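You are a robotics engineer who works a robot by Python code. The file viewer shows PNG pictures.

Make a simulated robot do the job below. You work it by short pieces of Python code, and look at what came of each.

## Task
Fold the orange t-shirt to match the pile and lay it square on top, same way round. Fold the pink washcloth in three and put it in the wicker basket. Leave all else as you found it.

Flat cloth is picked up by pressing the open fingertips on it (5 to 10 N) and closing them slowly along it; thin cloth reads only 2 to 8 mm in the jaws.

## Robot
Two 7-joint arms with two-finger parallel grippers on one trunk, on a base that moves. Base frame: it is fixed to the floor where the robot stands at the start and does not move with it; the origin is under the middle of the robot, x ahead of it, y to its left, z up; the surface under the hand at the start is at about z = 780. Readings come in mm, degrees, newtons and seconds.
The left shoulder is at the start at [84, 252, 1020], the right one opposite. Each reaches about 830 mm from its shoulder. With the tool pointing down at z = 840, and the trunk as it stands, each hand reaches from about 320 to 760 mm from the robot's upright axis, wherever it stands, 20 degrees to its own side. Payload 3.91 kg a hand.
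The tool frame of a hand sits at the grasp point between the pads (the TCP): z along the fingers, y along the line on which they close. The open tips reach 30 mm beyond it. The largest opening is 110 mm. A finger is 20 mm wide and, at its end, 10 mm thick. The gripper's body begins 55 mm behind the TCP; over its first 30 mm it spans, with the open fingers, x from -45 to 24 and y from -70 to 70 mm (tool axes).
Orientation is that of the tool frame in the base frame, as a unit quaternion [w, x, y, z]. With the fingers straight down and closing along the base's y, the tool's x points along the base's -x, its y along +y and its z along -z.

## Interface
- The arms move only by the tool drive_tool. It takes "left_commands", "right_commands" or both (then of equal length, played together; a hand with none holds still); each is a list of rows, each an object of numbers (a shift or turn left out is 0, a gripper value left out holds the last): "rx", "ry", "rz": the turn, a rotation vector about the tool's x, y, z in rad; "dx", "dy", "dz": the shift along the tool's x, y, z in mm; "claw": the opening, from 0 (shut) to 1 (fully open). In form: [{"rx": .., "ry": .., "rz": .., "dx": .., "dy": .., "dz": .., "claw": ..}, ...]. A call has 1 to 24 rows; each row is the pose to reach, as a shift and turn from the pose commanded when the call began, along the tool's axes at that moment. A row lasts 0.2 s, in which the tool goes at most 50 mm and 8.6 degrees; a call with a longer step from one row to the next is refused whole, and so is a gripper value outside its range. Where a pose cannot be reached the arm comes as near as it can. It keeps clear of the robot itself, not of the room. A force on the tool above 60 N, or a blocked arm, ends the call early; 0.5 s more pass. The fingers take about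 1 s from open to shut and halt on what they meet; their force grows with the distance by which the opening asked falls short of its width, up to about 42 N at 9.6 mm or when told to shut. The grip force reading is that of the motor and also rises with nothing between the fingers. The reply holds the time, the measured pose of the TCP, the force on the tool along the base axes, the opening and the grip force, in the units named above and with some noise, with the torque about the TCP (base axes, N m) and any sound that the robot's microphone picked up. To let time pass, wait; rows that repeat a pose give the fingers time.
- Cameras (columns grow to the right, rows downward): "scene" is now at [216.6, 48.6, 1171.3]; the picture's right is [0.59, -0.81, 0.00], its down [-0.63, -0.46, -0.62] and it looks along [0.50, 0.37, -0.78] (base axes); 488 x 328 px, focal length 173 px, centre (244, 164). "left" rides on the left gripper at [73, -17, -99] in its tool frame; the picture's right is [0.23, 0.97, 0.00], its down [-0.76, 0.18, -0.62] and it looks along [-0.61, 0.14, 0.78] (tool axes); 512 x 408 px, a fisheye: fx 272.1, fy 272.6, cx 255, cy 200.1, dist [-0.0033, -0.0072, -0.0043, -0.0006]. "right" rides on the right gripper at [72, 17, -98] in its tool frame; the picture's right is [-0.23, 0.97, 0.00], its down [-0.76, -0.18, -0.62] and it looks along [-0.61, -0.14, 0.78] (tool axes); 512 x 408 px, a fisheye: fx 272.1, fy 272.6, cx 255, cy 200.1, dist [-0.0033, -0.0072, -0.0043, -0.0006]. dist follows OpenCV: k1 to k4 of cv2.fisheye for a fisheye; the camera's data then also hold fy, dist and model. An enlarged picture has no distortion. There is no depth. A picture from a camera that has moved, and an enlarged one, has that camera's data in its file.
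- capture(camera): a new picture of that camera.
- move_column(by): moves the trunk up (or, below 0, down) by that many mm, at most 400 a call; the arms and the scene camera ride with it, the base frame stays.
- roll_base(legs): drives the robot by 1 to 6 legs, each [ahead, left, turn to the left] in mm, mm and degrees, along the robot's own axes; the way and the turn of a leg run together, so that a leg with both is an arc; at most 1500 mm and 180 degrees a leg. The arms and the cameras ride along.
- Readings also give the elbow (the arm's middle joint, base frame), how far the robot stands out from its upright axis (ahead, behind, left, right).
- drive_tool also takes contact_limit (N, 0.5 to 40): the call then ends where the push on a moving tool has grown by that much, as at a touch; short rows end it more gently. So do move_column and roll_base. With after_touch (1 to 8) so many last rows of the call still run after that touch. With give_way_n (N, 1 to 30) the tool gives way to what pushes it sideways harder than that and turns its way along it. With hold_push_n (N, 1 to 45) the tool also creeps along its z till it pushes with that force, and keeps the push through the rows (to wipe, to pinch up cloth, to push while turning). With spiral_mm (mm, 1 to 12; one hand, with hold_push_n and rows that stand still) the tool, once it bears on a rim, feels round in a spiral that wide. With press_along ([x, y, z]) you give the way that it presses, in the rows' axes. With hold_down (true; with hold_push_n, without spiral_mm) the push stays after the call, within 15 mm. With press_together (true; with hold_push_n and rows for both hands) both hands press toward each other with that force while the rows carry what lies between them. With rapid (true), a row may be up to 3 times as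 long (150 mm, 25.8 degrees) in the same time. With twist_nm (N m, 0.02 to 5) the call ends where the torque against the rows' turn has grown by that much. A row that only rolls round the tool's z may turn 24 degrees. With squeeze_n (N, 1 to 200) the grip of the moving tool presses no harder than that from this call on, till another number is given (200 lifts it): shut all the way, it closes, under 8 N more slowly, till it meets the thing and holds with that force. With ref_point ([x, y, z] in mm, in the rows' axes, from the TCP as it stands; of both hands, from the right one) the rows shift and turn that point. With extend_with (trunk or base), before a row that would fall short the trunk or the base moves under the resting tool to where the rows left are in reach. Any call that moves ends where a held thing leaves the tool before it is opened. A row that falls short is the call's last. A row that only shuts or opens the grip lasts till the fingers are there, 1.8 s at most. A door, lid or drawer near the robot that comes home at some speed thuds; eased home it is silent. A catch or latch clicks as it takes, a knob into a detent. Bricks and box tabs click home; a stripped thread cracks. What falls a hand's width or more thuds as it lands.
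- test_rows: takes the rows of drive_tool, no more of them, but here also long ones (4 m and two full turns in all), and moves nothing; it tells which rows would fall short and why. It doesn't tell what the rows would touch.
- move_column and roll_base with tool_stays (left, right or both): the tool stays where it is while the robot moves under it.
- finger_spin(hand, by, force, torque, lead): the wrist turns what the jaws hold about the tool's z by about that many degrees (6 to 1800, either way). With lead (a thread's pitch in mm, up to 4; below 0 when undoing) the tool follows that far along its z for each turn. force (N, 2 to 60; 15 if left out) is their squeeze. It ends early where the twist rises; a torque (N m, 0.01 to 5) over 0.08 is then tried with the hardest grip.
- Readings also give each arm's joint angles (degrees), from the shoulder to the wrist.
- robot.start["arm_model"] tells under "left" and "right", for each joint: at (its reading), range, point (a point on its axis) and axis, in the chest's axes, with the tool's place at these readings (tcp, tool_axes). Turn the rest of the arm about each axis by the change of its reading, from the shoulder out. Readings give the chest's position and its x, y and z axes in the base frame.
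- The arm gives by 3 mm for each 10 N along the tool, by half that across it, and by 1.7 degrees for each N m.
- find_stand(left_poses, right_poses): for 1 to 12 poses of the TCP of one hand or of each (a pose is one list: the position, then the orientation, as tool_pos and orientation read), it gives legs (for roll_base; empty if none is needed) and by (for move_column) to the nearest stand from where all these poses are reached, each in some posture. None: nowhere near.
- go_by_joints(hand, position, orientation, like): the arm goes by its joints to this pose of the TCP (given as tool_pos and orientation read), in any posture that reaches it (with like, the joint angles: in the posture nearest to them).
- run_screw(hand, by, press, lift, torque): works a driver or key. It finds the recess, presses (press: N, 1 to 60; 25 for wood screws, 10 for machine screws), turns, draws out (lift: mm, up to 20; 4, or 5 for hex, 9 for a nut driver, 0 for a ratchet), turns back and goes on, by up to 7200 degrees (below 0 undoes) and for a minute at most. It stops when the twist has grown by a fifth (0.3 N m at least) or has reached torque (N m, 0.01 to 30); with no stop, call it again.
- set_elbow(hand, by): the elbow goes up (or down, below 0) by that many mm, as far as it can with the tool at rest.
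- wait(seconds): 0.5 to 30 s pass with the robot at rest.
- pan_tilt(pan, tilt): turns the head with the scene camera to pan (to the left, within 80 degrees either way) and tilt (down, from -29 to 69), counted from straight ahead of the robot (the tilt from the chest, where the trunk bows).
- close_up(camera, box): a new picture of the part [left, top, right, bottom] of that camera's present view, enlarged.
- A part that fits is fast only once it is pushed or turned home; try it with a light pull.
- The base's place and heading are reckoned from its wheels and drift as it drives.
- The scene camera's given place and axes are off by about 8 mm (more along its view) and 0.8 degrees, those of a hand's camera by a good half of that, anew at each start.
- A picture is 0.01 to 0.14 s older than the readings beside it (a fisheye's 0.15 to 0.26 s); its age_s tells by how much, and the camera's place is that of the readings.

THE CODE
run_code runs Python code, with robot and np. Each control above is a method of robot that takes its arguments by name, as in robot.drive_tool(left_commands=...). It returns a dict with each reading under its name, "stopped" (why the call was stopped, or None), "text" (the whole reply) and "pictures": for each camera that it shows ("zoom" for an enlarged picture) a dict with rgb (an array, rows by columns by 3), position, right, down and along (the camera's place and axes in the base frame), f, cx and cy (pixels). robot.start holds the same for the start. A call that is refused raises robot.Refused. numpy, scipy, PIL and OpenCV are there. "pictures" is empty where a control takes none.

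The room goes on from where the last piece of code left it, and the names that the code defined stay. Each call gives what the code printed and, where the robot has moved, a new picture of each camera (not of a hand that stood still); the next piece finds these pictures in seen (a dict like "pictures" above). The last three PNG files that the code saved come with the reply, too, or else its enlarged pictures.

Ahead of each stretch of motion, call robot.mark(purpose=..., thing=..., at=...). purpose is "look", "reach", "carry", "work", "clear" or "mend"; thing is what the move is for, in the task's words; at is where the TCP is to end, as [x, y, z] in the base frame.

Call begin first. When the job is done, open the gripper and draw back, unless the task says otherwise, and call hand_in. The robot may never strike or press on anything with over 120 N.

Request:
begin()

```text
The code runs in /workdir/runs/start0.
clock: 0.0
left_tool_pos: [430.3, 286.3, 975.4]
left_orientation: [0.0, 0.0, 1.0, 0.0]
left_force: [0.0, 0.0, 0.0]
left_ft_torque: [0.0, 0.0, 0.0]
left_opening: 110.0
left_grip_force: 0.1
left_joint angles: [7.8, 130.1, 38.9, 119.0, 123.5, -77.8, 47.8]
left_elbow: [208.1, 495.0, 1214.0]
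right_tool_pos: [495.4, -32.6, 999.9]
right_orientation: [-0.001, -0.004, 1.0, -0.003]
right_force: [0.0, 0.0, 0.0]
right_ft_torque: [0.0, 0.0, 0.0]
right_opening: 110.0
right_grip_force: 0.0
right_joint angles: [145.2, 16.3, -87.7, 89.5, -70.1, 98.3, -105.4]
right_elbow: [390.0, -317.0, 1137.1]
trunk travel left (down, up): [-280.0, 234.0]
robot x, y, heading: [-0.9, 0.2, 0.2]
stands out: [540.0, 320.0, 580.0, 380.0]
chest position: [67.3, 0.2, 1031.8]
chest axes: [[0.8228, 0.0, -0.5683], [0.0, 1.0, 0.0], [0.5683, 0.0, 0.8228]]
head pan, tilt: [36.3, 51.5]
at 0 s; pictures: scene, right, left
```

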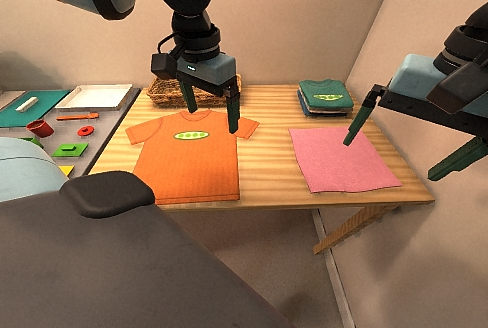

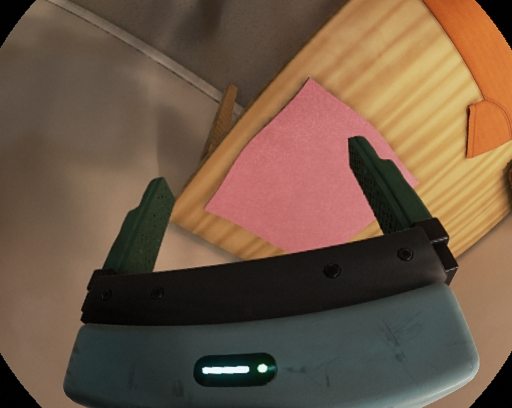

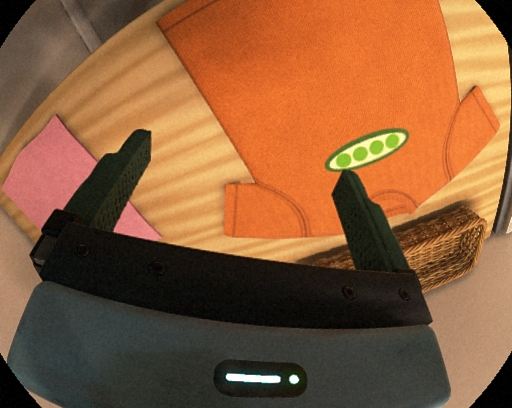

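```python
print(robot.start.keys())
for k,v in robot.start['pictures'].items():
    print(k, {a:b for a,b in v.items() if a!='rgb'})
print(robot.start['arm_model'])
from PIL import Image
r=robot.close_up(camera='scene', box=[270,60,380,135])
z=r['pictures']['zoom']; print({a:b for a,b in z.items() if a!='rgb'}, z['rgb'].shape)
Image.fromarray(z['rgb']).save('a.png')
r=robot.close_up(camera='scene', box=[100,60,290,215])
z=r['pictures']['zoom']; print({a:b for a,b in z.items() if a!='rgb'}, z['rgb'].shape)
Image.fromarray(z['rgb']).save('b.png')
r=robot.close_up(camera='scene', box=[260,70,450,215])
z=r['pictures']['zoom']; print({a:b for a,b in z.items() if a!='rgb'}, z['rgb'].shape)
Image.fromarray(z['rgb']).save('c.png')
```

```text
dict_keys(['stopped', 'text', 'clock', 'left_tool_pos', 'left_orientation', 'left_force', 'left_ft_torque', 'left_opening', 'left_grip_force', 'left_joint angles', 'left_elbow', 'right_tool_pos', 'right_orientation', 'right_force', 'right_ft_torque', 'right_opening', 'right_grip_force', 'right_joint angles', 'right_elbow', 'trunk travel left (down, up)', 'robot x, y, heading', 'stands out', 'chest position', 'chest axes', 'head pan, tilt', 'pictures', 'arm_model'])
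scene {'position': array([ 216.6,   48.6, 1171.3]), 'right': array([ 0.5921, -0.8059,  0.    ]), 'down': array([-0.6304, -0.4632, -0.623 ]), 'along': array([ 0.502 ,  0.3689, -0.7822]), 'f': 173.2, 'cx': 244.0, 'cy': 164.0, 'age_s': 0.045}
right {'position': array([ 423.7,  -15.1, 1097.1]), 'right': array([ 0.2212,  0.9753, -0.0044]), 'down': array([ 0.7633, -0.1703,  0.6232]), 'along': array([ 0.607 , -0.1412, -0.782 ]), 'f': 272.1, 'cx': 255.0, 'cy': 200.1, 'fy': 272.6, 'dist': array([-0.0033, -0.0072, -0.0043, -0.0006]), 'model': 'fisheye', 'age_s': 0.216}
left {'position': array([ 357.2,  268.5, 1073.7]), 'right': array([-2.261e-01,  9.741e-01,  1.000e-04]), 'down': array([0.7607, 0.1765, 0.6247]), 'along': array([ 0.6085,  0.1413, -0.7809]), 'f': 272.1, 'cx': 255.0, 'cy': 200.1, 'fy': 272.6, 'dist': array([-0.0033, -0.0072, -0.0043, -0.0006]), 'model': 'fisheye', 'age_s': 0.198}
{'left': {'at': [7.85, 130.08, 38.85, 118.97, 123.55, -77.83, 47.76], 'range': [[-66.0, 170.0], [-23.0, 147.0], [-147.0, 147.0], [2.0, 144.0], [-164.0, 164.0], [-115.0, 115.0], [-172.0, 172.0]], 'point': [[20.0, 182.0, 0.0], [20.0, 252.0, 0.0], [11.2, 328.4, 63.7], [11.9, 494.5, 229.7], [84.8, 437.6, 274.6], [222.7, 286.3, 316.4], [254.0, 286.3, 271.1]], 'axis': [[0.0, -1.0, 0.0], [0.9906, 0.0, 0.1365], [0.0879, -0.7652, -0.6378], [0.7028, 0.5014, -0.5047], [-0.6602, 0.724, -0.2001], [-0.6093, -0.6719, -0.4211], [-0.5686, 0.0001, 0.8226]], 'slides': [False, False, False, False, False, False, False], 'tcp': [330.7, 286.3, 160.1], 'tool_axes': [[-0.8226, 0.0005, -0.5686], [0.0005, 1.0, 0.0002], [0.5686, -0.0001, -0.8226]]}, 'right': {'at': [145.23, 16.32, -87.66, 89.49, -70.07, 98.34, -105.38], 'range': [[-66.0, 170.0], [-23.0, 147.0], [-147.0, 147.0], [2.0, 144.0], [-164.0, 164.0], [-115.0, 115.0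], [-172.0, 172.0]], 'point': [[20.0, -182.0, 0.0], [20.0, -252.0, 0.0], [74.6, -280.0, 78.7], [206.0, -316.7, 270.0], [235.3, -231.4, 319.2], [262.7, -31.6, 373.7], [293.9, -31.9, 328.3]], 'axis': [[0.0, -1.0, 0.0], [0.8214, 0.0, -0.5703], [0.5473, -0.2809, 0.7884], [-0.8273, -0.0391, 0.5604], [0.1314, 0.9564, 0.2608], [-0.7955, 0.2587, -0.5479], [0.5662, -0.0046, -0.8242]], 'slides': [False, False, False, False, False, False, False], 'tcp': [370.3, -32.5, 217.1], 'tool_axes': [[-0.8243, -0.0068, -0.5662], [-0.003, 1.0, -0.0077], [0.5662, -0.0046, -0.8242]]}}
{'position': array([ 216.6,   48.6, 1171.3]), 'right': array([ 0.5921, -0.8059,  0.    ]), 'down': array([-0.6304, -0.4632, -0.623 ]), 'along': array([ 0.502 ,  0.3689, -0.7822]), 'f': 757.5, 'cx': -110.2, 'cy': 454.8, 'age_s': 0.045} (328, 488, 3)
{'position': array([ 216.6,   48.6, 1171.3]), 'right': array([ 0.5921, -0.8059,  0.    ]), 'down': array([-0.6304, -0.4632, -0.623 ]), 'along': array([ 0.502 ,  0.3689, -0.7822]), 'f': 366.5, 'cx': 347.7, 'cy': 220.1, 'age_s': 0.045} (328, 488, 3)
{'position': array([ 216.6,   48.6, 1171.3]), 'right': array([ 0.5921, -0.8059,  0.    ]), 'down': array([-0.6304, -0.4632, -0.623 ]), 'along': array([ 0.502 ,  0.3689, -0.7822]), 'f': 391.8, 'cx': -7.1, 'cy': 212.6, 'age_s': 0.045} (328, 488, 3)
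at 0 s; pictures: a.png, b.png, c.png
```

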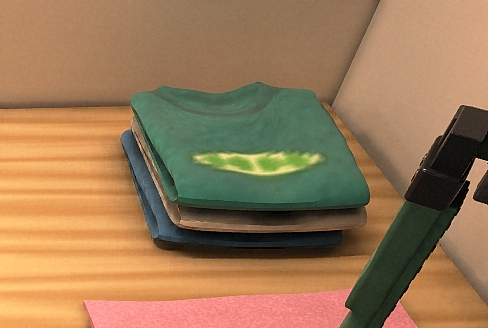

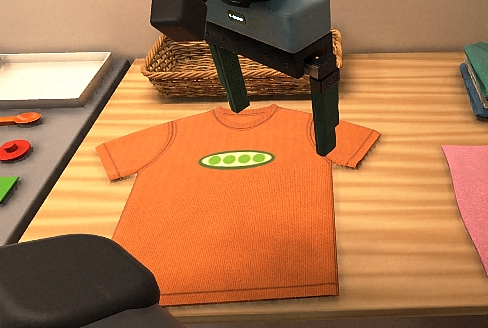

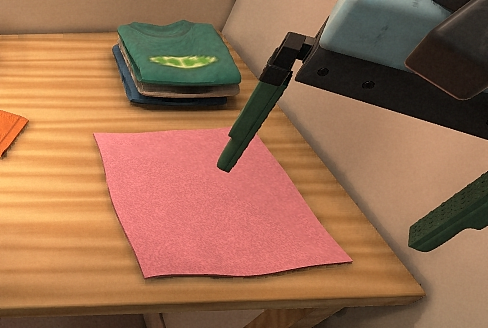

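```python
import cv2
from PIL import Image, ImageDraw
def proj(c,P):
    P=np.asarray(P,float); d=P-c['position']
    x=d@c['right']; y=d@c['down']; z=d@c['along']
    if c.get('model')=='fisheye':
        r=np.hypot(x,y); th=np.arctan2(r,z); k=c['dist']
        td=th*(1+k[0]*th**2+k[1]*th**4+k[2]*th**6+k[3]*th**8)
        s=td/np.maximum(r,1e-9)
        u=c['f']*x*s+c['cx']; v=c['fy']*y*s+c['cy']
        bad=th>1.35
    else:
        u=c['f']*x/z+c['cx']; v=c['f']*y/z+c['cy']; bad=z<=1
    u=np.where(bad,-1e4,u); v=np.where(bad,-1e4,v)
    return np.stack([u,v],-1)
def ray(c,u,v):
    if c.get('model')=='fisheye':
        a=(u-c['cx'])/c['f']; b=(v-c['cy'])/c['fy']; td=np.hypot(a,b); k=c['dist']; th=td
        for _ in range(20): th=td/(1+k[0]*th**2+k[1]*th**4+k[2]*th**6+k[3]*th**8)
        s=np.sin(th)/max(td,1e-9)
        d=a*s*c['right']+b*s*c['down']+np.cos(th)*c['along']
    else:
        d=(u-c['cx'])/c['f']*c['right']+(v-c['cy'])/c['f']*c['down']+c['along']
    return d/np.linalg.norm(d)
def hit(c,u,v,z=780):
    d=ray(c,u,v); return c['position']+d*(z-c['position'][2])/d[2]
def tri(obs):
    A=np.zeros((3,3)); b=np.zeros(3)
    for c,u,v in obs:
        d=ray(c,u,v); M=np.eye(3)-np.outer(d,d); A+=M; b+=M@c['position']
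    P=np.linalg.solve(A,b)
    return P,[np.linalg.norm(np.cross(P-c['position'],ray(c,u,v))) for c,u,v in obs]
S=robot.start['pictures']
for uv in [(155,209),(434,203),(240,200),(310,192),(402,185),(289,128),(147,86),(350,85)]:
    print(uv,hit(S['scene'],*uv).round())
# shirt corners
print(tri([(S['scene'],240,200),(S['left'],157,22)]))
print(tri([(S['scene'],310,192),(S['left'],55,115),(S['right'],309,78)]))
print(tri([(S['scene'],402,185),(S['left'],1,189),(S['right'],206,209)]))
print(tri([(S['scene'],258,123),(S['left'],224,235),(S['right'],467,158)]))
print(tri([(S['scene'],126,130),(S['left'],499,126)]))
```

```text
(155, 209) [231. 323. 780.]
(434, 203) [ 645. -214.  780.]
(240, 200) [370. 174. 780.]
(310, 192) [494.  43. 780.]
(402, 185) [ 657. -144.  780.]
(289, 128) [688. 202. 780.]
(147, 86) [571. 851. 780.]
(350, 85) [1122.  117.  780.]
(array([373.44382862, 171.25253171, 782.20059452]), [np.float64(4.532926431618826), np.float64(4.532926431618847)])
(array([499.77601346,  33.92003363, 783.58916658]), [np.float64(11.218828171187358), np.float64(5.190542018239676), np.float64(7.1846818502739955)])
(array([ 653.04592595, -142.41305446,  793.83243041]), [np.float64(7.923080083365878), np.float64(3.169617243520819), np.float64(5.293481386606629)])
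(array([656.35216763, 294.96663107, 780.81107921]), [np.float64(12.065450434126165), np.float64(7.1469360848715855), np.float64(5.868594590897471)])
(array([357.45211863, 691.19986363, 752.85092955]), [np.float64(1.6684628384026614), np.float64(1.6684628384025362)])
at 0 s; pictures: none, as the robot has not moved
```

```python
TH=np.radians(37.6)
EA=np.array([np.cos(TH),np.sin(TH),0]); EB=np.array([-np.sin(TH),np.cos(TH),0])
def W(a,b,z=780): return EA*a+EB*b+np.array([0,0,z])
def T(P): P=np.asarray(P,float); return np.array([P@EA,P@EB,P[2]])
def ortho(c,a0,a1,b0,b1,z=780,s=1.0,grid=50,name=None):
    # up = +a, left = +b
    n=int((a1-a0)*s); m=int((b1-b0)*s)
    aa=a1-(np.arange(n)+.5)/s; bb=b1-(np.arange(m)+.5)/s
    P=aa[:,None,None]*EA+bb[None,:,None]*EB+np.array([0,0,z])
    uv=proj(c,P).astype(np.float32)
    im=cv2.remap(c['rgb'],uv[...,0],uv[...,1],cv2.INTER_CUBIC)
    I=Image.fromarray(im)
    if grid:
        d=ImageDraw.Draw(I,'RGBA')
        for a in range(int(np.ceil(a0/grid))*grid,int(a1)+1,grid):
            y=(a1-a)*s; d.line([(0,y),(m,y)],fill=(255,255,255,70)); d.text((2,y),str(a),fill=(255,255,0,255))
        for b in range(int(np.ceil(b0/grid))*grid,int(b1)+1,grid):
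            x=(b1-b)*s; d.line([(x,0),(x,n)],fill=(255,255,255,70)); d.text((x+1,2),str(b),fill=(0,255,255,255))
    if name: I.save(name)
    return I
ortho(S['scene'],330,1050,-650,450,name='a.png')
ortho(S['left'],330,1050,-650,450,name='b.png')
ortho(S['right'],330,1050,-650,450,name='c.png')
```

```text
at 0 s; pictures: a.png, b.png, c.png
```

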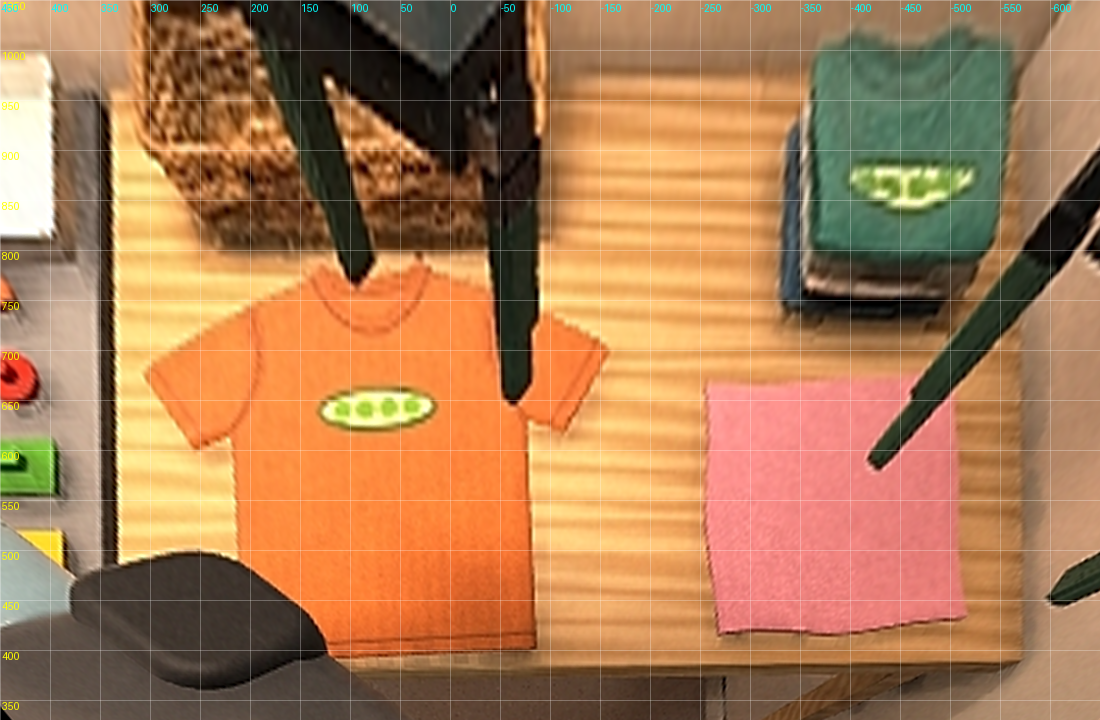

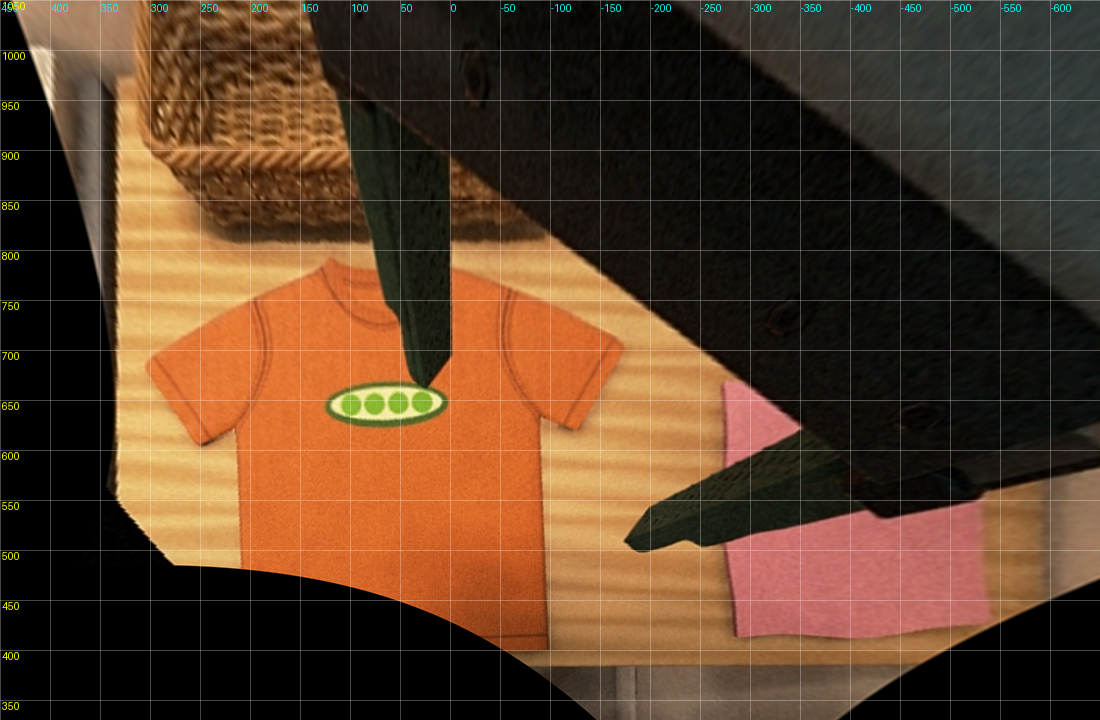

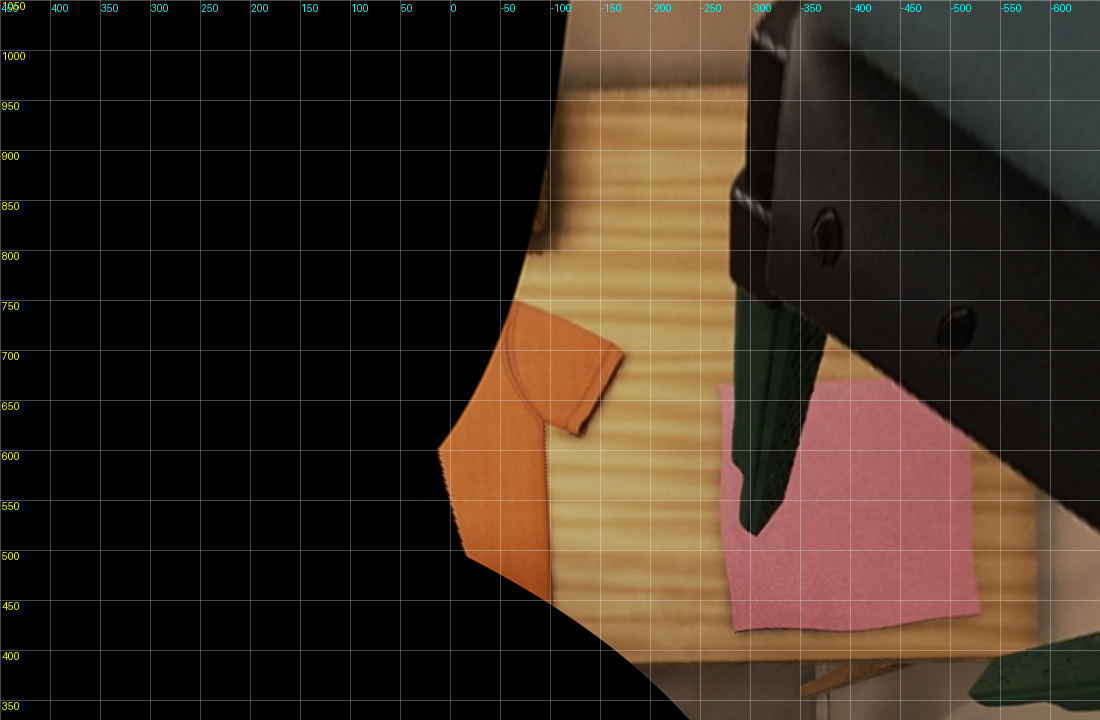

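```python
def zoom(cam,box,name):
    z=robot.close_up(camera=cam,box=box)['pictures']['zoom']
    im=Image.fromarray(z['rgb']); im.resize((im.width*2,im.height*2),Image.LANCZOS).save(name); return z
z1=zoom('left',[340,160,500,290],'a.png')
z2=zoom('left',[200,150,330,255],'b.png')
z3=zoom('scene',[285,70,365,124],'c.png')
for uv in [(315,212),(350,326)]: print(T(hit(S['scene'],*uv,z=0)))
```

```text
[ 688.01422183 -607.58620052    0.        ]
[  96.11765017 -616.59290753    0.        ]
at 0 s; pictures: a.png, b.png, c.png
```

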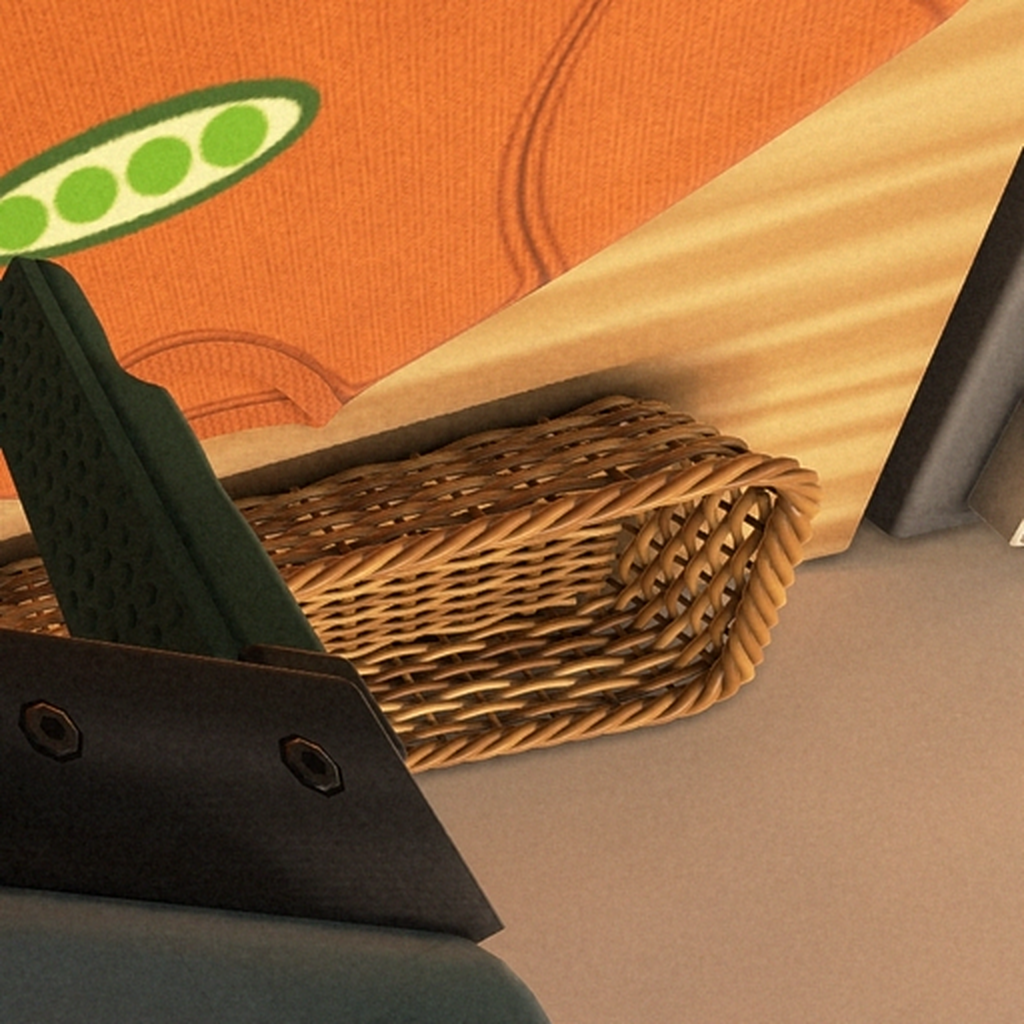

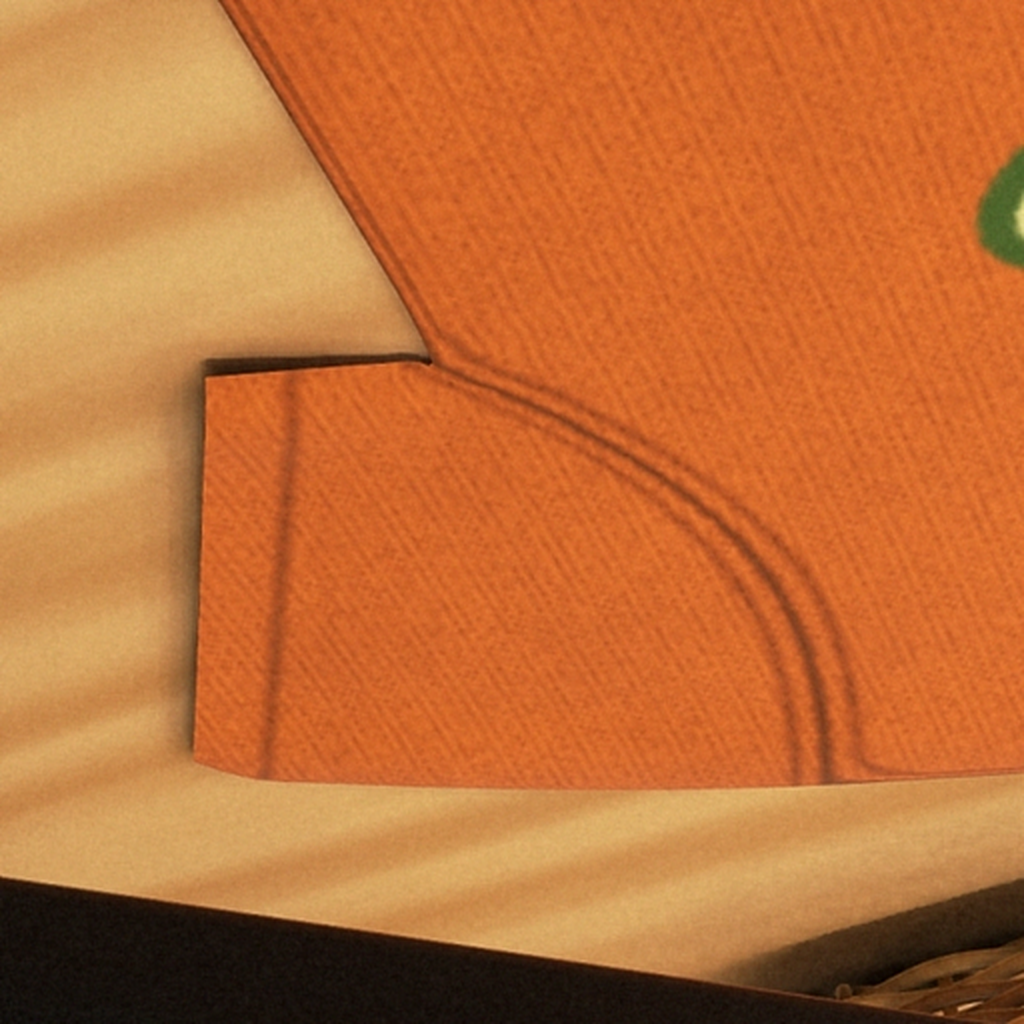

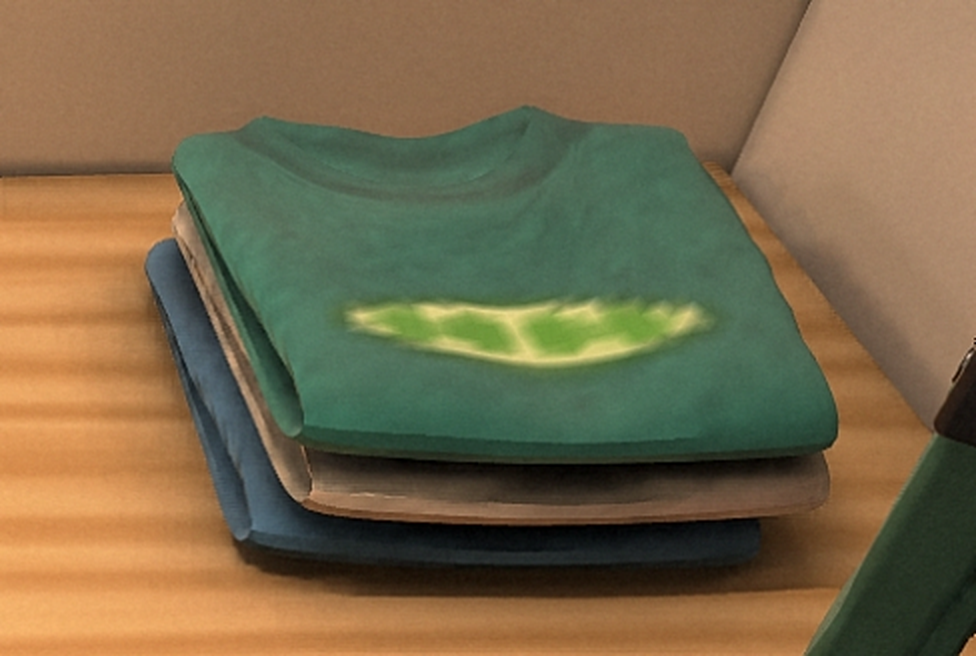

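```python
for n,uv in dict(nl=(245,555),nr=(757,555),fl=(150,280)).items(): print('bottom',n,T(hit(z3,uv[0]/2,uv[1]/2,784)).round())
for zt in (820,830,840):
    print(zt,[T(hit(z3,u/2,v/2,zt)).round()[:2].tolist() for u,v in [(298,432),(836,432),(176,145),(684,133),(265,117),(527,106),(347,320),(712,320)]])
print(z1['rgb'].shape)
k=z1['rgb'].shape[0]/1024
zb=robot.close_up(camera='scene',box=[135,65,255,125])['pictures']['zoom']
im=Image.fromarray(zb['rgb']); im.resize((im.width*2,im.height*2),Image.LANCZOS).save('a.png')
for zt in (840,850,860,870): print(zt,T(hit(z1,800*k,475*k,zt)).round(),T(hit(z1,735*k,695*k,zt)).round(),T(hit(z1,450*k,535*k,zt)).round())
print(T(hit(z1,620*k,398*k,782)).round(),T(hit(z1,330*k,478*k,782)).round())
```

```text
bottom nl [ 732. -330.  784.]
bottom nr [ 728. -485.  784.]
bottom fl [ 889. -335.  784.]
820 [[741.0, -338.0], [737.0, -495.0], [913.0, -340.0], [917.0, -517.0], [932.0, -376.0], [938.0, -470.0], [801.0, -368.0], [798.0, -482.0]]
830 [[725.0, -331.0], [722.0, -483.0], [892.0, -333.0], [897.0, -505.0], [911.0, -368.0], [917.0, -459.0], [784.0, -361.0], [781.0, -471.0]]
840 [[710.0, -324.0], [707.0, -472.0], [872.0, -326.0], [876.0, -493.0], [890.0, -360.0], [896.0, -448.0], [767.0, -353.0], [764.0, -459.0]]
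(512, 512, 3)
840 [814. 240. 840.] [959. 246. 840.] [799. 134. 840.]
850 [799. 230. 850.] [937. 235. 850.] [784. 128. 850.]
860 [783. 219. 860.] [915. 224. 860.] [769. 122. 860.]
870 [767. 209. 870.] [893. 214. 870.] [753. 116. 870.]
[825. 227. 782.] [825. 121. 782.]
at 0 s; pictures: a.png
```

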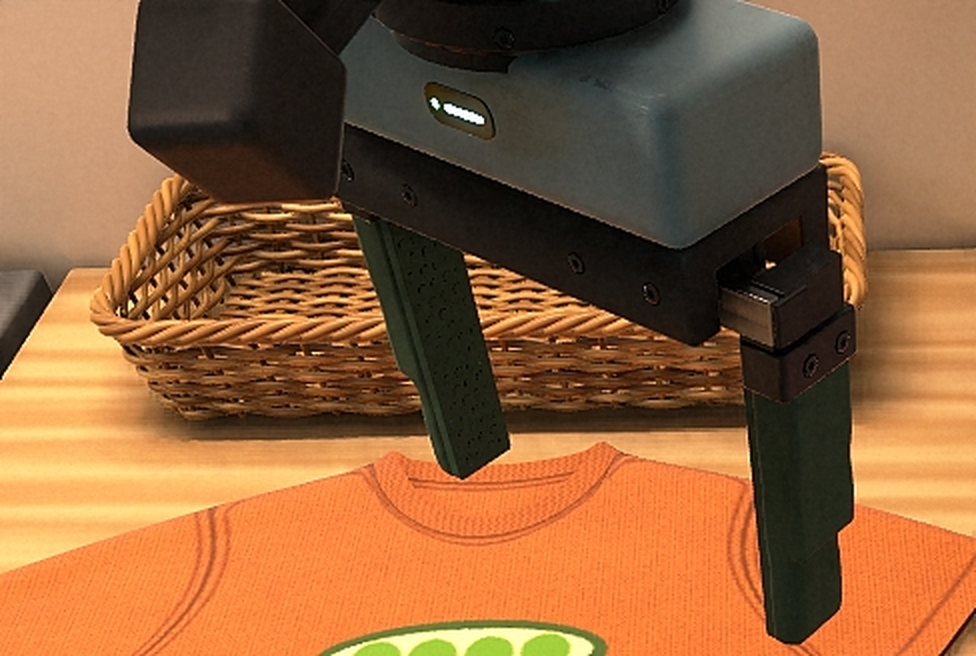

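```python
from scipy.spatial.transform import Rotation as Rot, Slerp
def q2R(q): return Rot.from_quat([q[1],q[2],q[3],q[0]]).as_matrix()
def R2q(R):
    q=Rot.from_matrix(R).as_quat(); return [float(q[3]),float(q[0]),float(q[1]),float(q[2])]
R0=np.diag([-1.,1,-1])
def rv(ax,deg): return Rot.from_rotvec(np.asarray(ax,float)*np.radians(deg)).as_matrix()
EZ=np.array([0,0,1.])
def Rt(yaw=0,ta=0,tb=0):
    # yaw from table forward; ta: fingers point toward +a ; tb: fingers point toward +b
    return rv(EA,tb)@rv(EB,-ta)@rv(EZ,np.degrees(TH)+yaw)@R0
st=dict(robot.start)
def cur(h): return np.array(st[h+'_tool_pos'],float), q2R(st[h+'_orientation'])
def row(p0,R0_,p,R,claw=None):
    d=R0_.T@(p-p0); r=Rot.from_matrix(R0_.T@R).as_rotvec()
    o=dict(dx=float(d[0]),dy=float(d[1]),dz=float(d[2]),rx=float(r[0]),ry=float(r[1]),rz=float(r[2]))
    if claw is not None: o['claw']=float(claw)
    return o
def pose(p,R): return [float(x) for x in p]+R2q(R)
print(Rt(0,30,0)[:,2]@EA, Rt(0,0,30)[:,2]@EB)
Lp=[(W(750,146,810),Rt(2)),(W(750,-10,980),Rt(2)),(W(750,170,820),Rt(2,0,-35)),(W(750,-14,810),Rt(2)),(W(750,146,980),Rt(2)),(W(750,-40,820),Rt(2,0,35))]
Rp=[(W(420,136,810),Rt(2)),(W(420,-20,980),Rt(2)),(W(420,160,820),Rt(2,0,-35)),(W(420,-24,810),Rt(2)),(W(420,136,980),Rt(2)),(W(420,-50,820),Rt(2,0,35))]
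print(robot.find_stand(left_poses=[pose(*x) for x in Lp],right_poses=[pose(*x) for x in Rp])['text'])
print(robot.find_stand(left_poses=[pose(*x) for x in Rp],right_poses=[pose(*x) for x in Lp])['text'])
r=robot.test_rows(left_commands=[row(*cur('left'),*x) for x in Lp],right_commands=[row(*cur('right'),*x) for x in Rp])
print(r)
```

```text
0.49999999999999994 0.49999999999999994
legs: None
by: None
legs: None
by: None
{'stopped': None, 'text': "left hand would fall short: row 6 (row 6: joint 2 at its end (1 is at the shoulder); short by 9.0 mm and 1.0 degrees; another posture of the arm reaches the last pose; with extend_with the robot looks for a place from which the rows are in reach)\nright hand would fall short: row 1, 2, 3, 4, 5, 6 (row 1: the arm would meet the robot's body; short by 283.0 mm and 22.0 degrees; another posture of the arm reaches the last pose; with extend_with the robot looks for a place from which the rows are in reach)", 'left hand would fall short': 'row 6 (row 6: joint 2 at its end (1 is at the shoulder); short by 9.0 mm and 1.0 degrees; another posture of the arm reaches the last pose; with extend_with the robot looks for a place from which the rows are in reach)', 'right hand would fall short': "row 1, 2, 3, 4, 5, 6 (row 1: the arm would meet the robot's body; short by 283.0 mm and 22.0 degrees; another posture of the arm reaches the last pose; with extend_with the robot looks for a place from which the rows are in reach)", 'pictures': {}}
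at 0 s; pictures: scene
```

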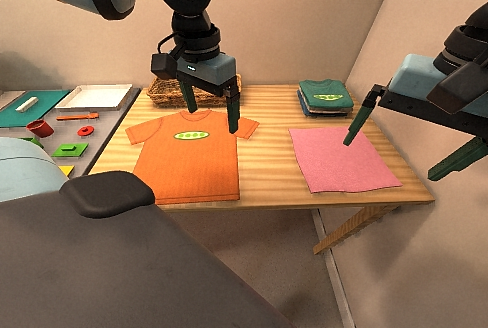

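```python
from scipy.optimize import least_squares
AM=robot.start['arm_model']
def rodr(ax,t):
    K=np.array([[0,-ax[2],ax[1]],[ax[2],0,-ax[0]],[-ax[1],ax[0],0]]); return np.eye(3)+np.sin(t)*K+(1-np.cos(t))*K@K
MD={}
for h in ('left','right'):
    m=AM[h]; ax=np.array(m['axis']); ax/=np.linalg.norm(ax,axis=1)[:,None]
    MD[h]=dict(at=np.array(m['at']),rng=np.array(m['range']),pt=np.array(m['point']),ax=ax,tcp=np.array(m['tcp']),R=np.array(m['tool_axes']).T)
def fk(h,q):
    m=MD[h]; R=np.eye(3); t=np.zeros(3); pts=[]; axs=[]
    for i in range(7):
        pts.append(R@m['pt'][i]+t); axs.append(R@m['ax'][i])
        Ri=rodr(m['ax'][i],np.radians(q[i]-m['at'][i])); ti=m['pt'][i]-Ri@m['pt'][i]
        t=R@ti+t; R=R@Ri
    return R@m['tcp']+t, R@m['R'], np.array(pts), np.array(axs)
def chest_now(): return np.array(st['chest position'],float), np.array(st['chest axes'],float).T
cp,cR=chest_now()
for h in MD:
    p,R,pts,_=fk(h,MD[h]['at']); print(cp+cR@p, (cR@R).round(2)); print((cp+pts@cR.T).round())
    p,R,pts,axs=fk(h,np.zeros(7)); print(p.round(),R.round(2),pts.round(),axs.round(2))
```

```text
[430.38479 286.5     975.59347] [[-1.  0.  0.]
 [ 0.  1. -0.]
 [-0. -0. -1.]]
[[  84.  182. 1020.]
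 [  84.  252. 1020.]
 [ 113.  329. 1078.]
 [ 208.  495. 1214.]
 [ 293.  438. 1210.]
 [ 430.  286. 1166.]
 [ 430.  286. 1111.]]
[  20.  252. -830.] [[-1.  0. -0.]
 [ 0.  1. -0.]
 [ 0. -0. -1.]] [[  20.  182.    0.]
 [  20.  252.    0.]
 [  20.  252. -100.]
 [  50.  252. -333.]
 [  20.  252. -431.]
 [  20.  252. -640.]
 [  20.  252. -695.]] [[ 0. -1.  0.]
 [ 1.  0. -0.]
 [ 0.  0.  1.]
 [ 0. -1.  0.]
 [ 0.  0.  1.]
 [-0. -1.  0.]
 [ 0.  0.  1.]]
[495.36077 -32.3     999.98839] [[-1.   -0.01 -0.  ]
 [-0.01  1.   -0.  ]
 [ 0.   -0.   -1.  ]]
[[  84. -182. 1020.]
 [  84. -252. 1020.]
 [ 173. -280. 1054.]
 [ 390. -316. 1137.]
 [ 442. -231. 1161.]
 [ 496.  -31. 1190.]
 [ 496.  -32. 1135.]]
[  20. -252. -830.] [[-1. -0. -0.]
 [-0.  1.  0.]
 [ 0.  0. -1.]] [[  20. -182.    0.]
 [  20. -252.    0.]
 [  20. -252. -100.]
 [  50. -252. -333.]
 [  20. -252. -431.]
 [  20. -252. -640.]
 [  20. -252. -695.]] [[ 0. -1.  0.]
 [-1.  0.  0.]
 [ 0.  0. -1.]
 [ 0. -1. -0.]
 [ 0.  0. -1.]
 [-0. -1. -0.]
 [-0.  0. -1.]]
at 0 s; pictures: none, as the robot has not moved
```

```python
import time
def virt(p,R,stand):
    # pose (base frame) -> where it would be relative to the robot as it stands now, if the robot stood at stand=(a,b,heading rel. table)
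    c=W(stand[0],stand[1],0); Rs=rv(EZ,np.degrees(TH)+stand[2])
    x,y,hd=st['robot x, y, heading']; Rn=rv(EZ,hd)
    M=Rn@Rs.T
    return M@(p-c)+np.array([x,y,0]), M@R
def test(Lp,Rp,stand=None):
    f=(lambda x:virt(x[0],x[1],stand)) if stand is not None else (lambda x:x[:2])
    kw={}
    if Lp: kw['left_commands']=[row(*cur('left'),*f(x)) for x in Lp]
    if Rp: kw['right_commands']=[row(*cur('right'),*f(x)) for x in Rp]
    return robot.test_rows(**kw)['text']
def foldposes(a,db,yaw=2,t=25):
    return [(W(a,146+db,900),Rt(yaw)),(W(a,146+db,810),Rt(yaw)),(W(a,0+db,970),Rt(yaw)),(W(a,160+db,820),Rt(yaw,0,-t)),(W(a,146+db,900),Rt(yaw)),(W(a,-14+db,810),Rt(yaw)),(W(a,140+db,970),Rt(yaw)),(W(a,-30+db,820),Rt(yaw,0,t))]
t0=time.time()
for stand in [(60,300,-50),(100,250,-40),(100,150,-25),(130,100,-15),(150,60,0)]:
    print(stand,test(foldposes(740,0),foldposes(430,-10),stand)); print()
for stand in [(100,-150,40),(100,-50,25),(60,-180,50)]:
    print(stand,test(foldposes(430,-10),foldposes(740,0),stand)); print()
print(time.time()-t0)
```

```text
(60, 300, -50) left hand would fall short: row 3, 8 (row 3: joint 2 at its end (1 is at the shoulder); short by 6.0 mm and 0.0 degrees; the last pose is in reach with the trunk moved by -150.0 mm; with extend_with the robot looks for a place from which the rows are in reach)
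right hand would fall short: row 1, 2, 4, 5, 7 (row 1: the arm would meet the robot's body; short by 45.0 mm and 8.0 degrees; another posture of the arm reaches the last pose; with extend_with the robot looks for a place from which the rows are in reach)

(100, 250, -40) left hand would fall short: row 3, 6, 7, 8 (row 3: joint 2 at its end (1 is at the shoulder); short by 45.0 mm and 0.0 degrees; the last pose is in reach with the trunk moved by -50.0 mm; with extend_with the robot looks for a place from which the rows are in reach)
right hand would fall short: row 4, 5 (row 4: the arm would meet the robot's body; short by 66.0 mm and 7.0 degrees; another posture of the arm reaches the last pose; with extend_with the robot looks for a place from which the rows are in reach)

(100, 150, -25) left hand would fall short: row 3, 4, 6, 7, 8 (row 3: joint 2 at its end (1 is at the shoulder); short by 115.0 mm and 0.0 degrees; another posture of the arm reaches the last pose; with extend_with the robot looks for a place from which the rows are in reach)
right hand would fall short: row 4, 5, 7 (row 4: the arm would meet the robot's body; short by 75.0 mm and 9.0 degrees; another posture of the arm reaches the last pose; with extend_with the robot looks for a place from which the rows are in reach)

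(130, 100, -15) left hand would fall short: row 3, 4, 6, 7, 8 (row 3: joint 2 at its end (1 is at the shoulder); short by 176.0 mm and 0.0 degrees; no clear posture reaches the last pose from here; it does with the base 0.0 mm ahead and -100.0 to the left; it does with the tool turned by [-29.0, -9.0, 0.0] degrees about the base axes; with extend_with the robot looks for a place from which the rows are in reach)
right hand would fall short: row 1, 3, 4, 5, 7, 8 (row 1: the arm would meet the robot's body; short by 29.0 mm and 2.0 degrees; another posture of the arm reaches the last pose; with extend_with the robot looks for a place from which the rows are in reach)

(150, 60, 0) left hand would fall short: row 1, 2, 3, 4, 5, 6, 7, 8 (row 1: joint 2 at its end (1 is at the shoulder); short by 85.0 mm and 0.0 degrees; no clear posture reaches the last pose from here; it does with the base 200.0 mm ahead and 0.0 to the left; with extend_with the robot looks for a place from which the rows are in reach)
right hand would fall short: row 1, 3, 4, 5, 6, 7, 8 (row 1: the arm would meet the robot's body; short by 29.0 mm and 0.0 degrees; the last pose is in reach with the trunk moved by 100.0 mm; with extend_with the robot looks for a place from which the rows are in reach)

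(100, -150, 40) left hand would fall short: row 1, 2, 3, 4, 5, 6, 7, 8 (row 1: joint 2 at its end (1 is at the shoulder); short by 104.0 mm and 14.0 degrees; no clear posture reaches the last pose from here; it does with the base -71.0 mm ahead and -71.0 to the left; it does with the tool turned by [-12.0, 9.0, 0.0] degrees about the base axes; with extend_with the robot looks for a place from which the rows are in reach)
right hand would fall short: row 4, 5 (row 4: the arm is stretched; short by 34.0 mm and 4.0 degrees; another posture of the arm reaches the last pose; with extend_with the robot looks for a place from which the rows are in reach)

(100, -50, 25) left hand would fall short: row 1, 2, 3, 4, 5, 6, 7, 8 (row 1: joint 2 at its end (1 is at the shoulder); short by 76.0 mm and 7.0 degrees; no clear posture reaches the last pose from here; it does with the base -71.0 mm ahead and -71.0 to the left; it does with the tool turned by [-14.0, 6.0, 0.0] degrees about the base axes; with extend_with the robot looks for a place from which the rows are in reach)
right hand would fall short: row 4 (row 4: the arm is stretched; short by 30.0 mm and 3.0 degrees; another posture of the arm reaches the last pose; with extend_with the robot looks for a place from which the rows are in reach)

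(60, -180, 50) left hand would fall short: row 1, 2, 3, 4, 5, 6, 7, 8 (row 1: joint 2 at its end (1 is at the shoulder); short by 199.0 mm and 25.0 degrees; no clear posture reaches the last pose from here; it does with the base 0.0 mm ahead and -100.0 to the left; it does with the tool turned by [-28.0, 3.0, -9.0] degrees about the base axes; with extend_with the robot looks for a place from which the rows are in reach)
right hand would fall short: row 4, 5 (row 4: the arm is stretched; short by 39.0 mm and 4.0 degrees; another posture of the arm reaches the last pose; with extend_with the robot looks for a place from which the rows are in reach)

5.483248949050903
at 0 s; pictures: scene
```

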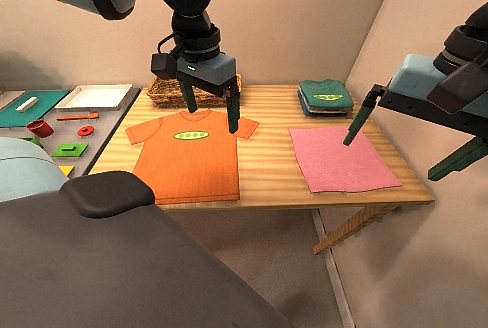

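```python
z4=zoom('scene',[280,190,440,300],'a.png')
z5=zoom('right',[150,50,290,190],'b.png')
z6=zoom('scene',[0,70,170,200],'c.png')
print(tri([(S['scene'],315,251),(S['right'],233,86)]), T(tri([(S['scene'],315,251),(S['right'],233,86)])[0]))
print(T(hit(S['scene'],315,251,0)),T(hit(S['right'],233,86,0)))
for uv in [(55,3),(150,59),(215,97)]: print(T(hit(S['right'],*uv,0)))
```

```text
(array([ 690.95241359, -171.41796142,  -44.49336885]), [np.float64(4.561568024163901), np.float64(4.561568024163909)]) [ 442.84460117 -557.39394916  -44.49336885]
[ 437.31311821 -537.50333693    0.        ] [ 434.97002139 -549.07759268    0.        ]
[-513.27048018 -655.55040747    0.        ]
[  82.80389492 -655.45958854    0.        ]
[ 405.2647166  -633.15911798    0.        ]
at 0 s; pictures: a.png, b.png, c.png
```

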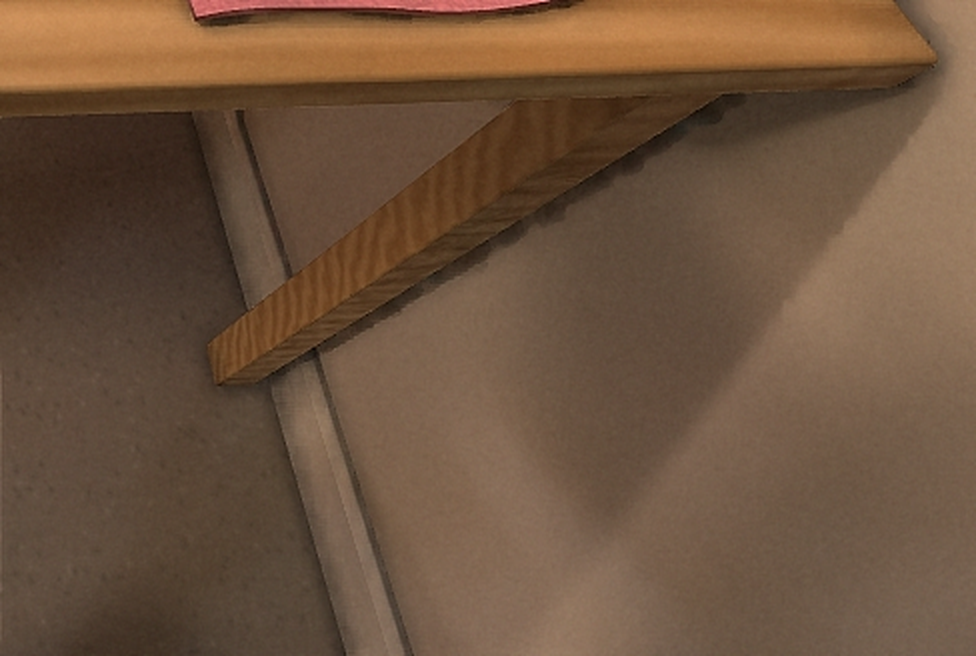

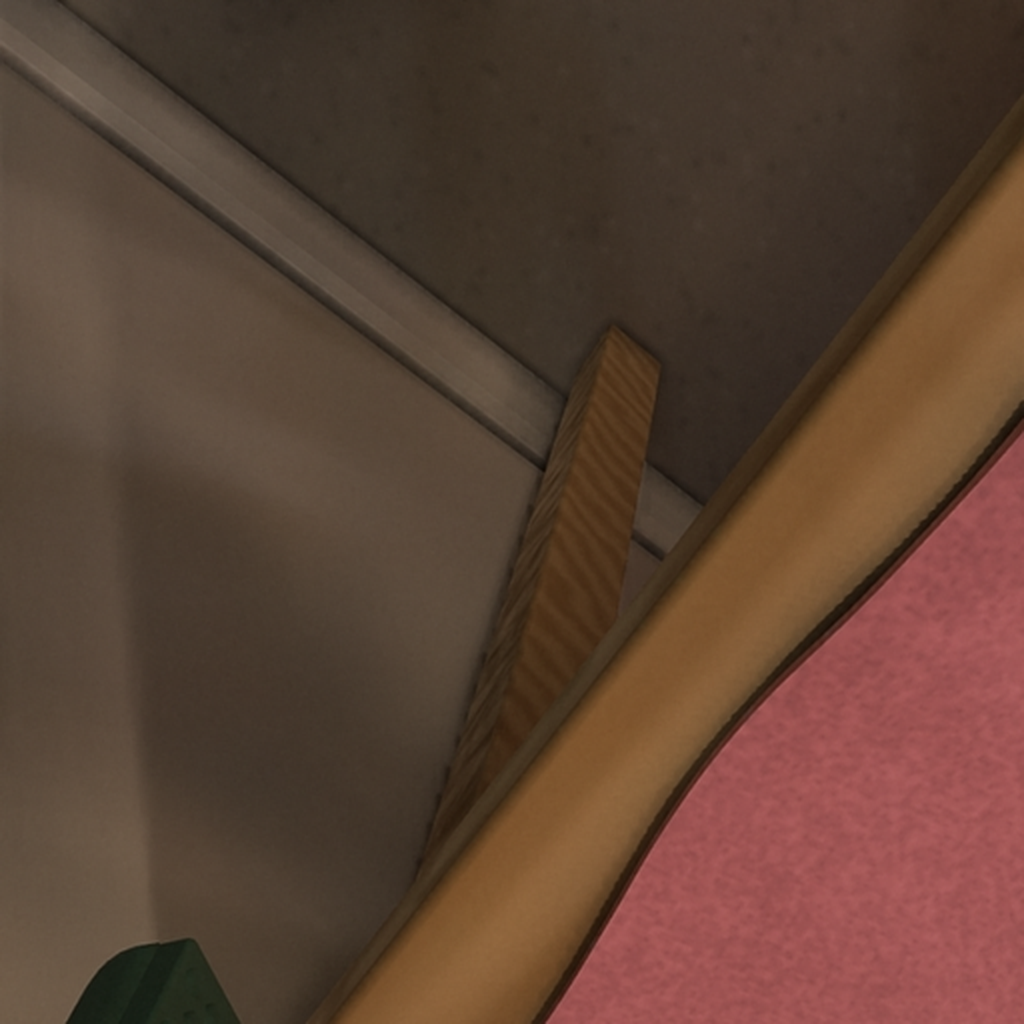

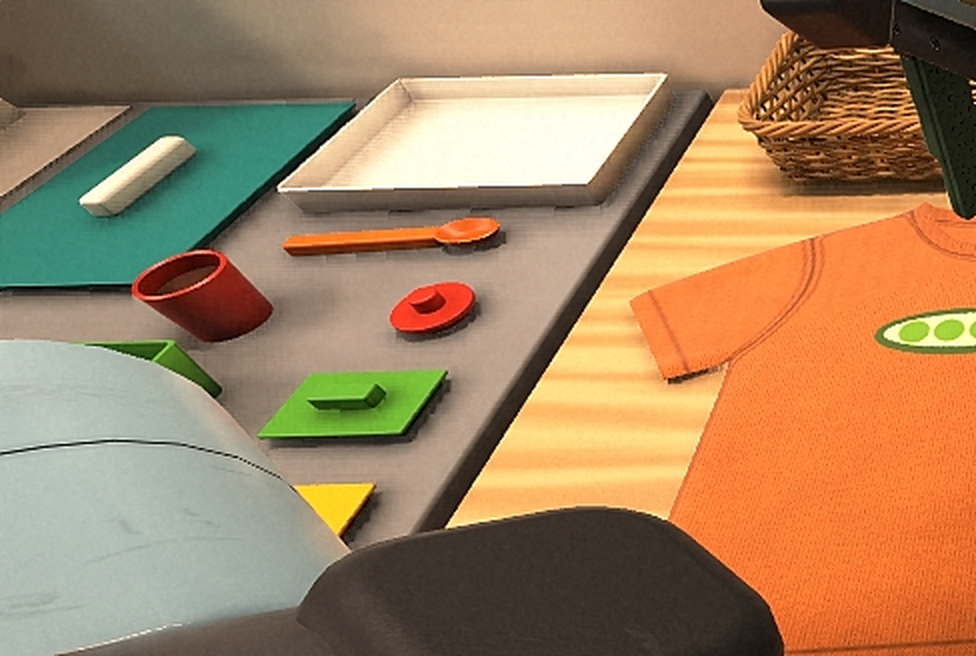

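```python
import re
def fails(txt,h):
    m=re.search(h+r' hand would fall short: row ([0-9, ]+)',txt)
    return [int(x) for x in m.group(1).replace(' ','').split(',') if x] if m else []
pl,Rl=cur('left')
for yaw in (45,25):
  for z in (810,970):
    for y in (-100,0,60,120,180,240):
        xs=list(range(480,230,-20))
        Rr=rv(EZ,yaw)@R0
        Rp=[(np.array([480,0,900.]),Rr)]+[(np.array([x,y,z],float),Rr) for x in xs]
        Lp=[(np.array([480,560,900.]),Rl)]*len(Rp)
        t=test(Lp,Rp); f=fails(t,'right')
        print(yaw,z,y,'fail at x=',[xs[i-2] if i>1 else 'pre' for i in f][:3], re.findall(r'right hand.*?\(row \d+: (.*?);',t))
```

```text
45 810 -100 fail at x= [280, 260, 240] ['joint 4 at its end (1 is at the shoulder)']
45 810 0 fail at x= [] []
45 810 60 fail at x= [] []
45 810 120 fail at x= [] []
45 810 180 fail at x= [480, 460, 440] ["the arm would meet the robot's body"]
45 810 240 fail at x= [480, 460, 440] ["the arm would meet the robot's body"]
45 970 -100 fail at x= [320, 300, 280] ["the arm would meet the robot's body"]
45 970 0 fail at x= [300, 280, 260] ["the arm would meet the robot's body"]
45 970 60 fail at x= [300, 280, 260] ["the arm would meet the robot's body"]
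45 970 120 fail at x= [300, 280, 260] ["the arm would meet the robot's body"]
45 970 180 fail at x= [480, 460, 440] ["the arm would meet the robot's body"]
45 970 240 fail at x= [480, 460, 440] ["the arm would meet the robot's body"]
25 810 -100 fail at x= [280, 260, 240] ['joint 4 at its end (1 is at the shoulder)']
25 810 0 fail at x= [] []
25 810 60 fail at x= [] []
25 810 120 fail at x= [] []
25 810 180 fail at x= [480, 460, 440] ["the arm would meet the robot's body"]
25 810 240 fail at x= [480, 460, 440] ["the arm would meet the robot's body"]
25 970 -100 fail at x= [320, 300, 280] ["the arm would meet the robot's body"]
25 970 0 fail at x= [320, 300, 280] ["the arm would meet the robot's body"]
25 970 60 fail at x= [300, 280, 260] ["the arm would meet the robot's body"]
25 970 120 fail at x= [300, 280, 260] ["the arm would meet the robot's body"]
25 970 180 fail at x= [480, 460, 440] ["the arm would meet the robot's body"]
25 970 240 fail at x= [480, 460, 440] ["the arm would meet the robot's body"]
at 0 s; pictures: scene
```

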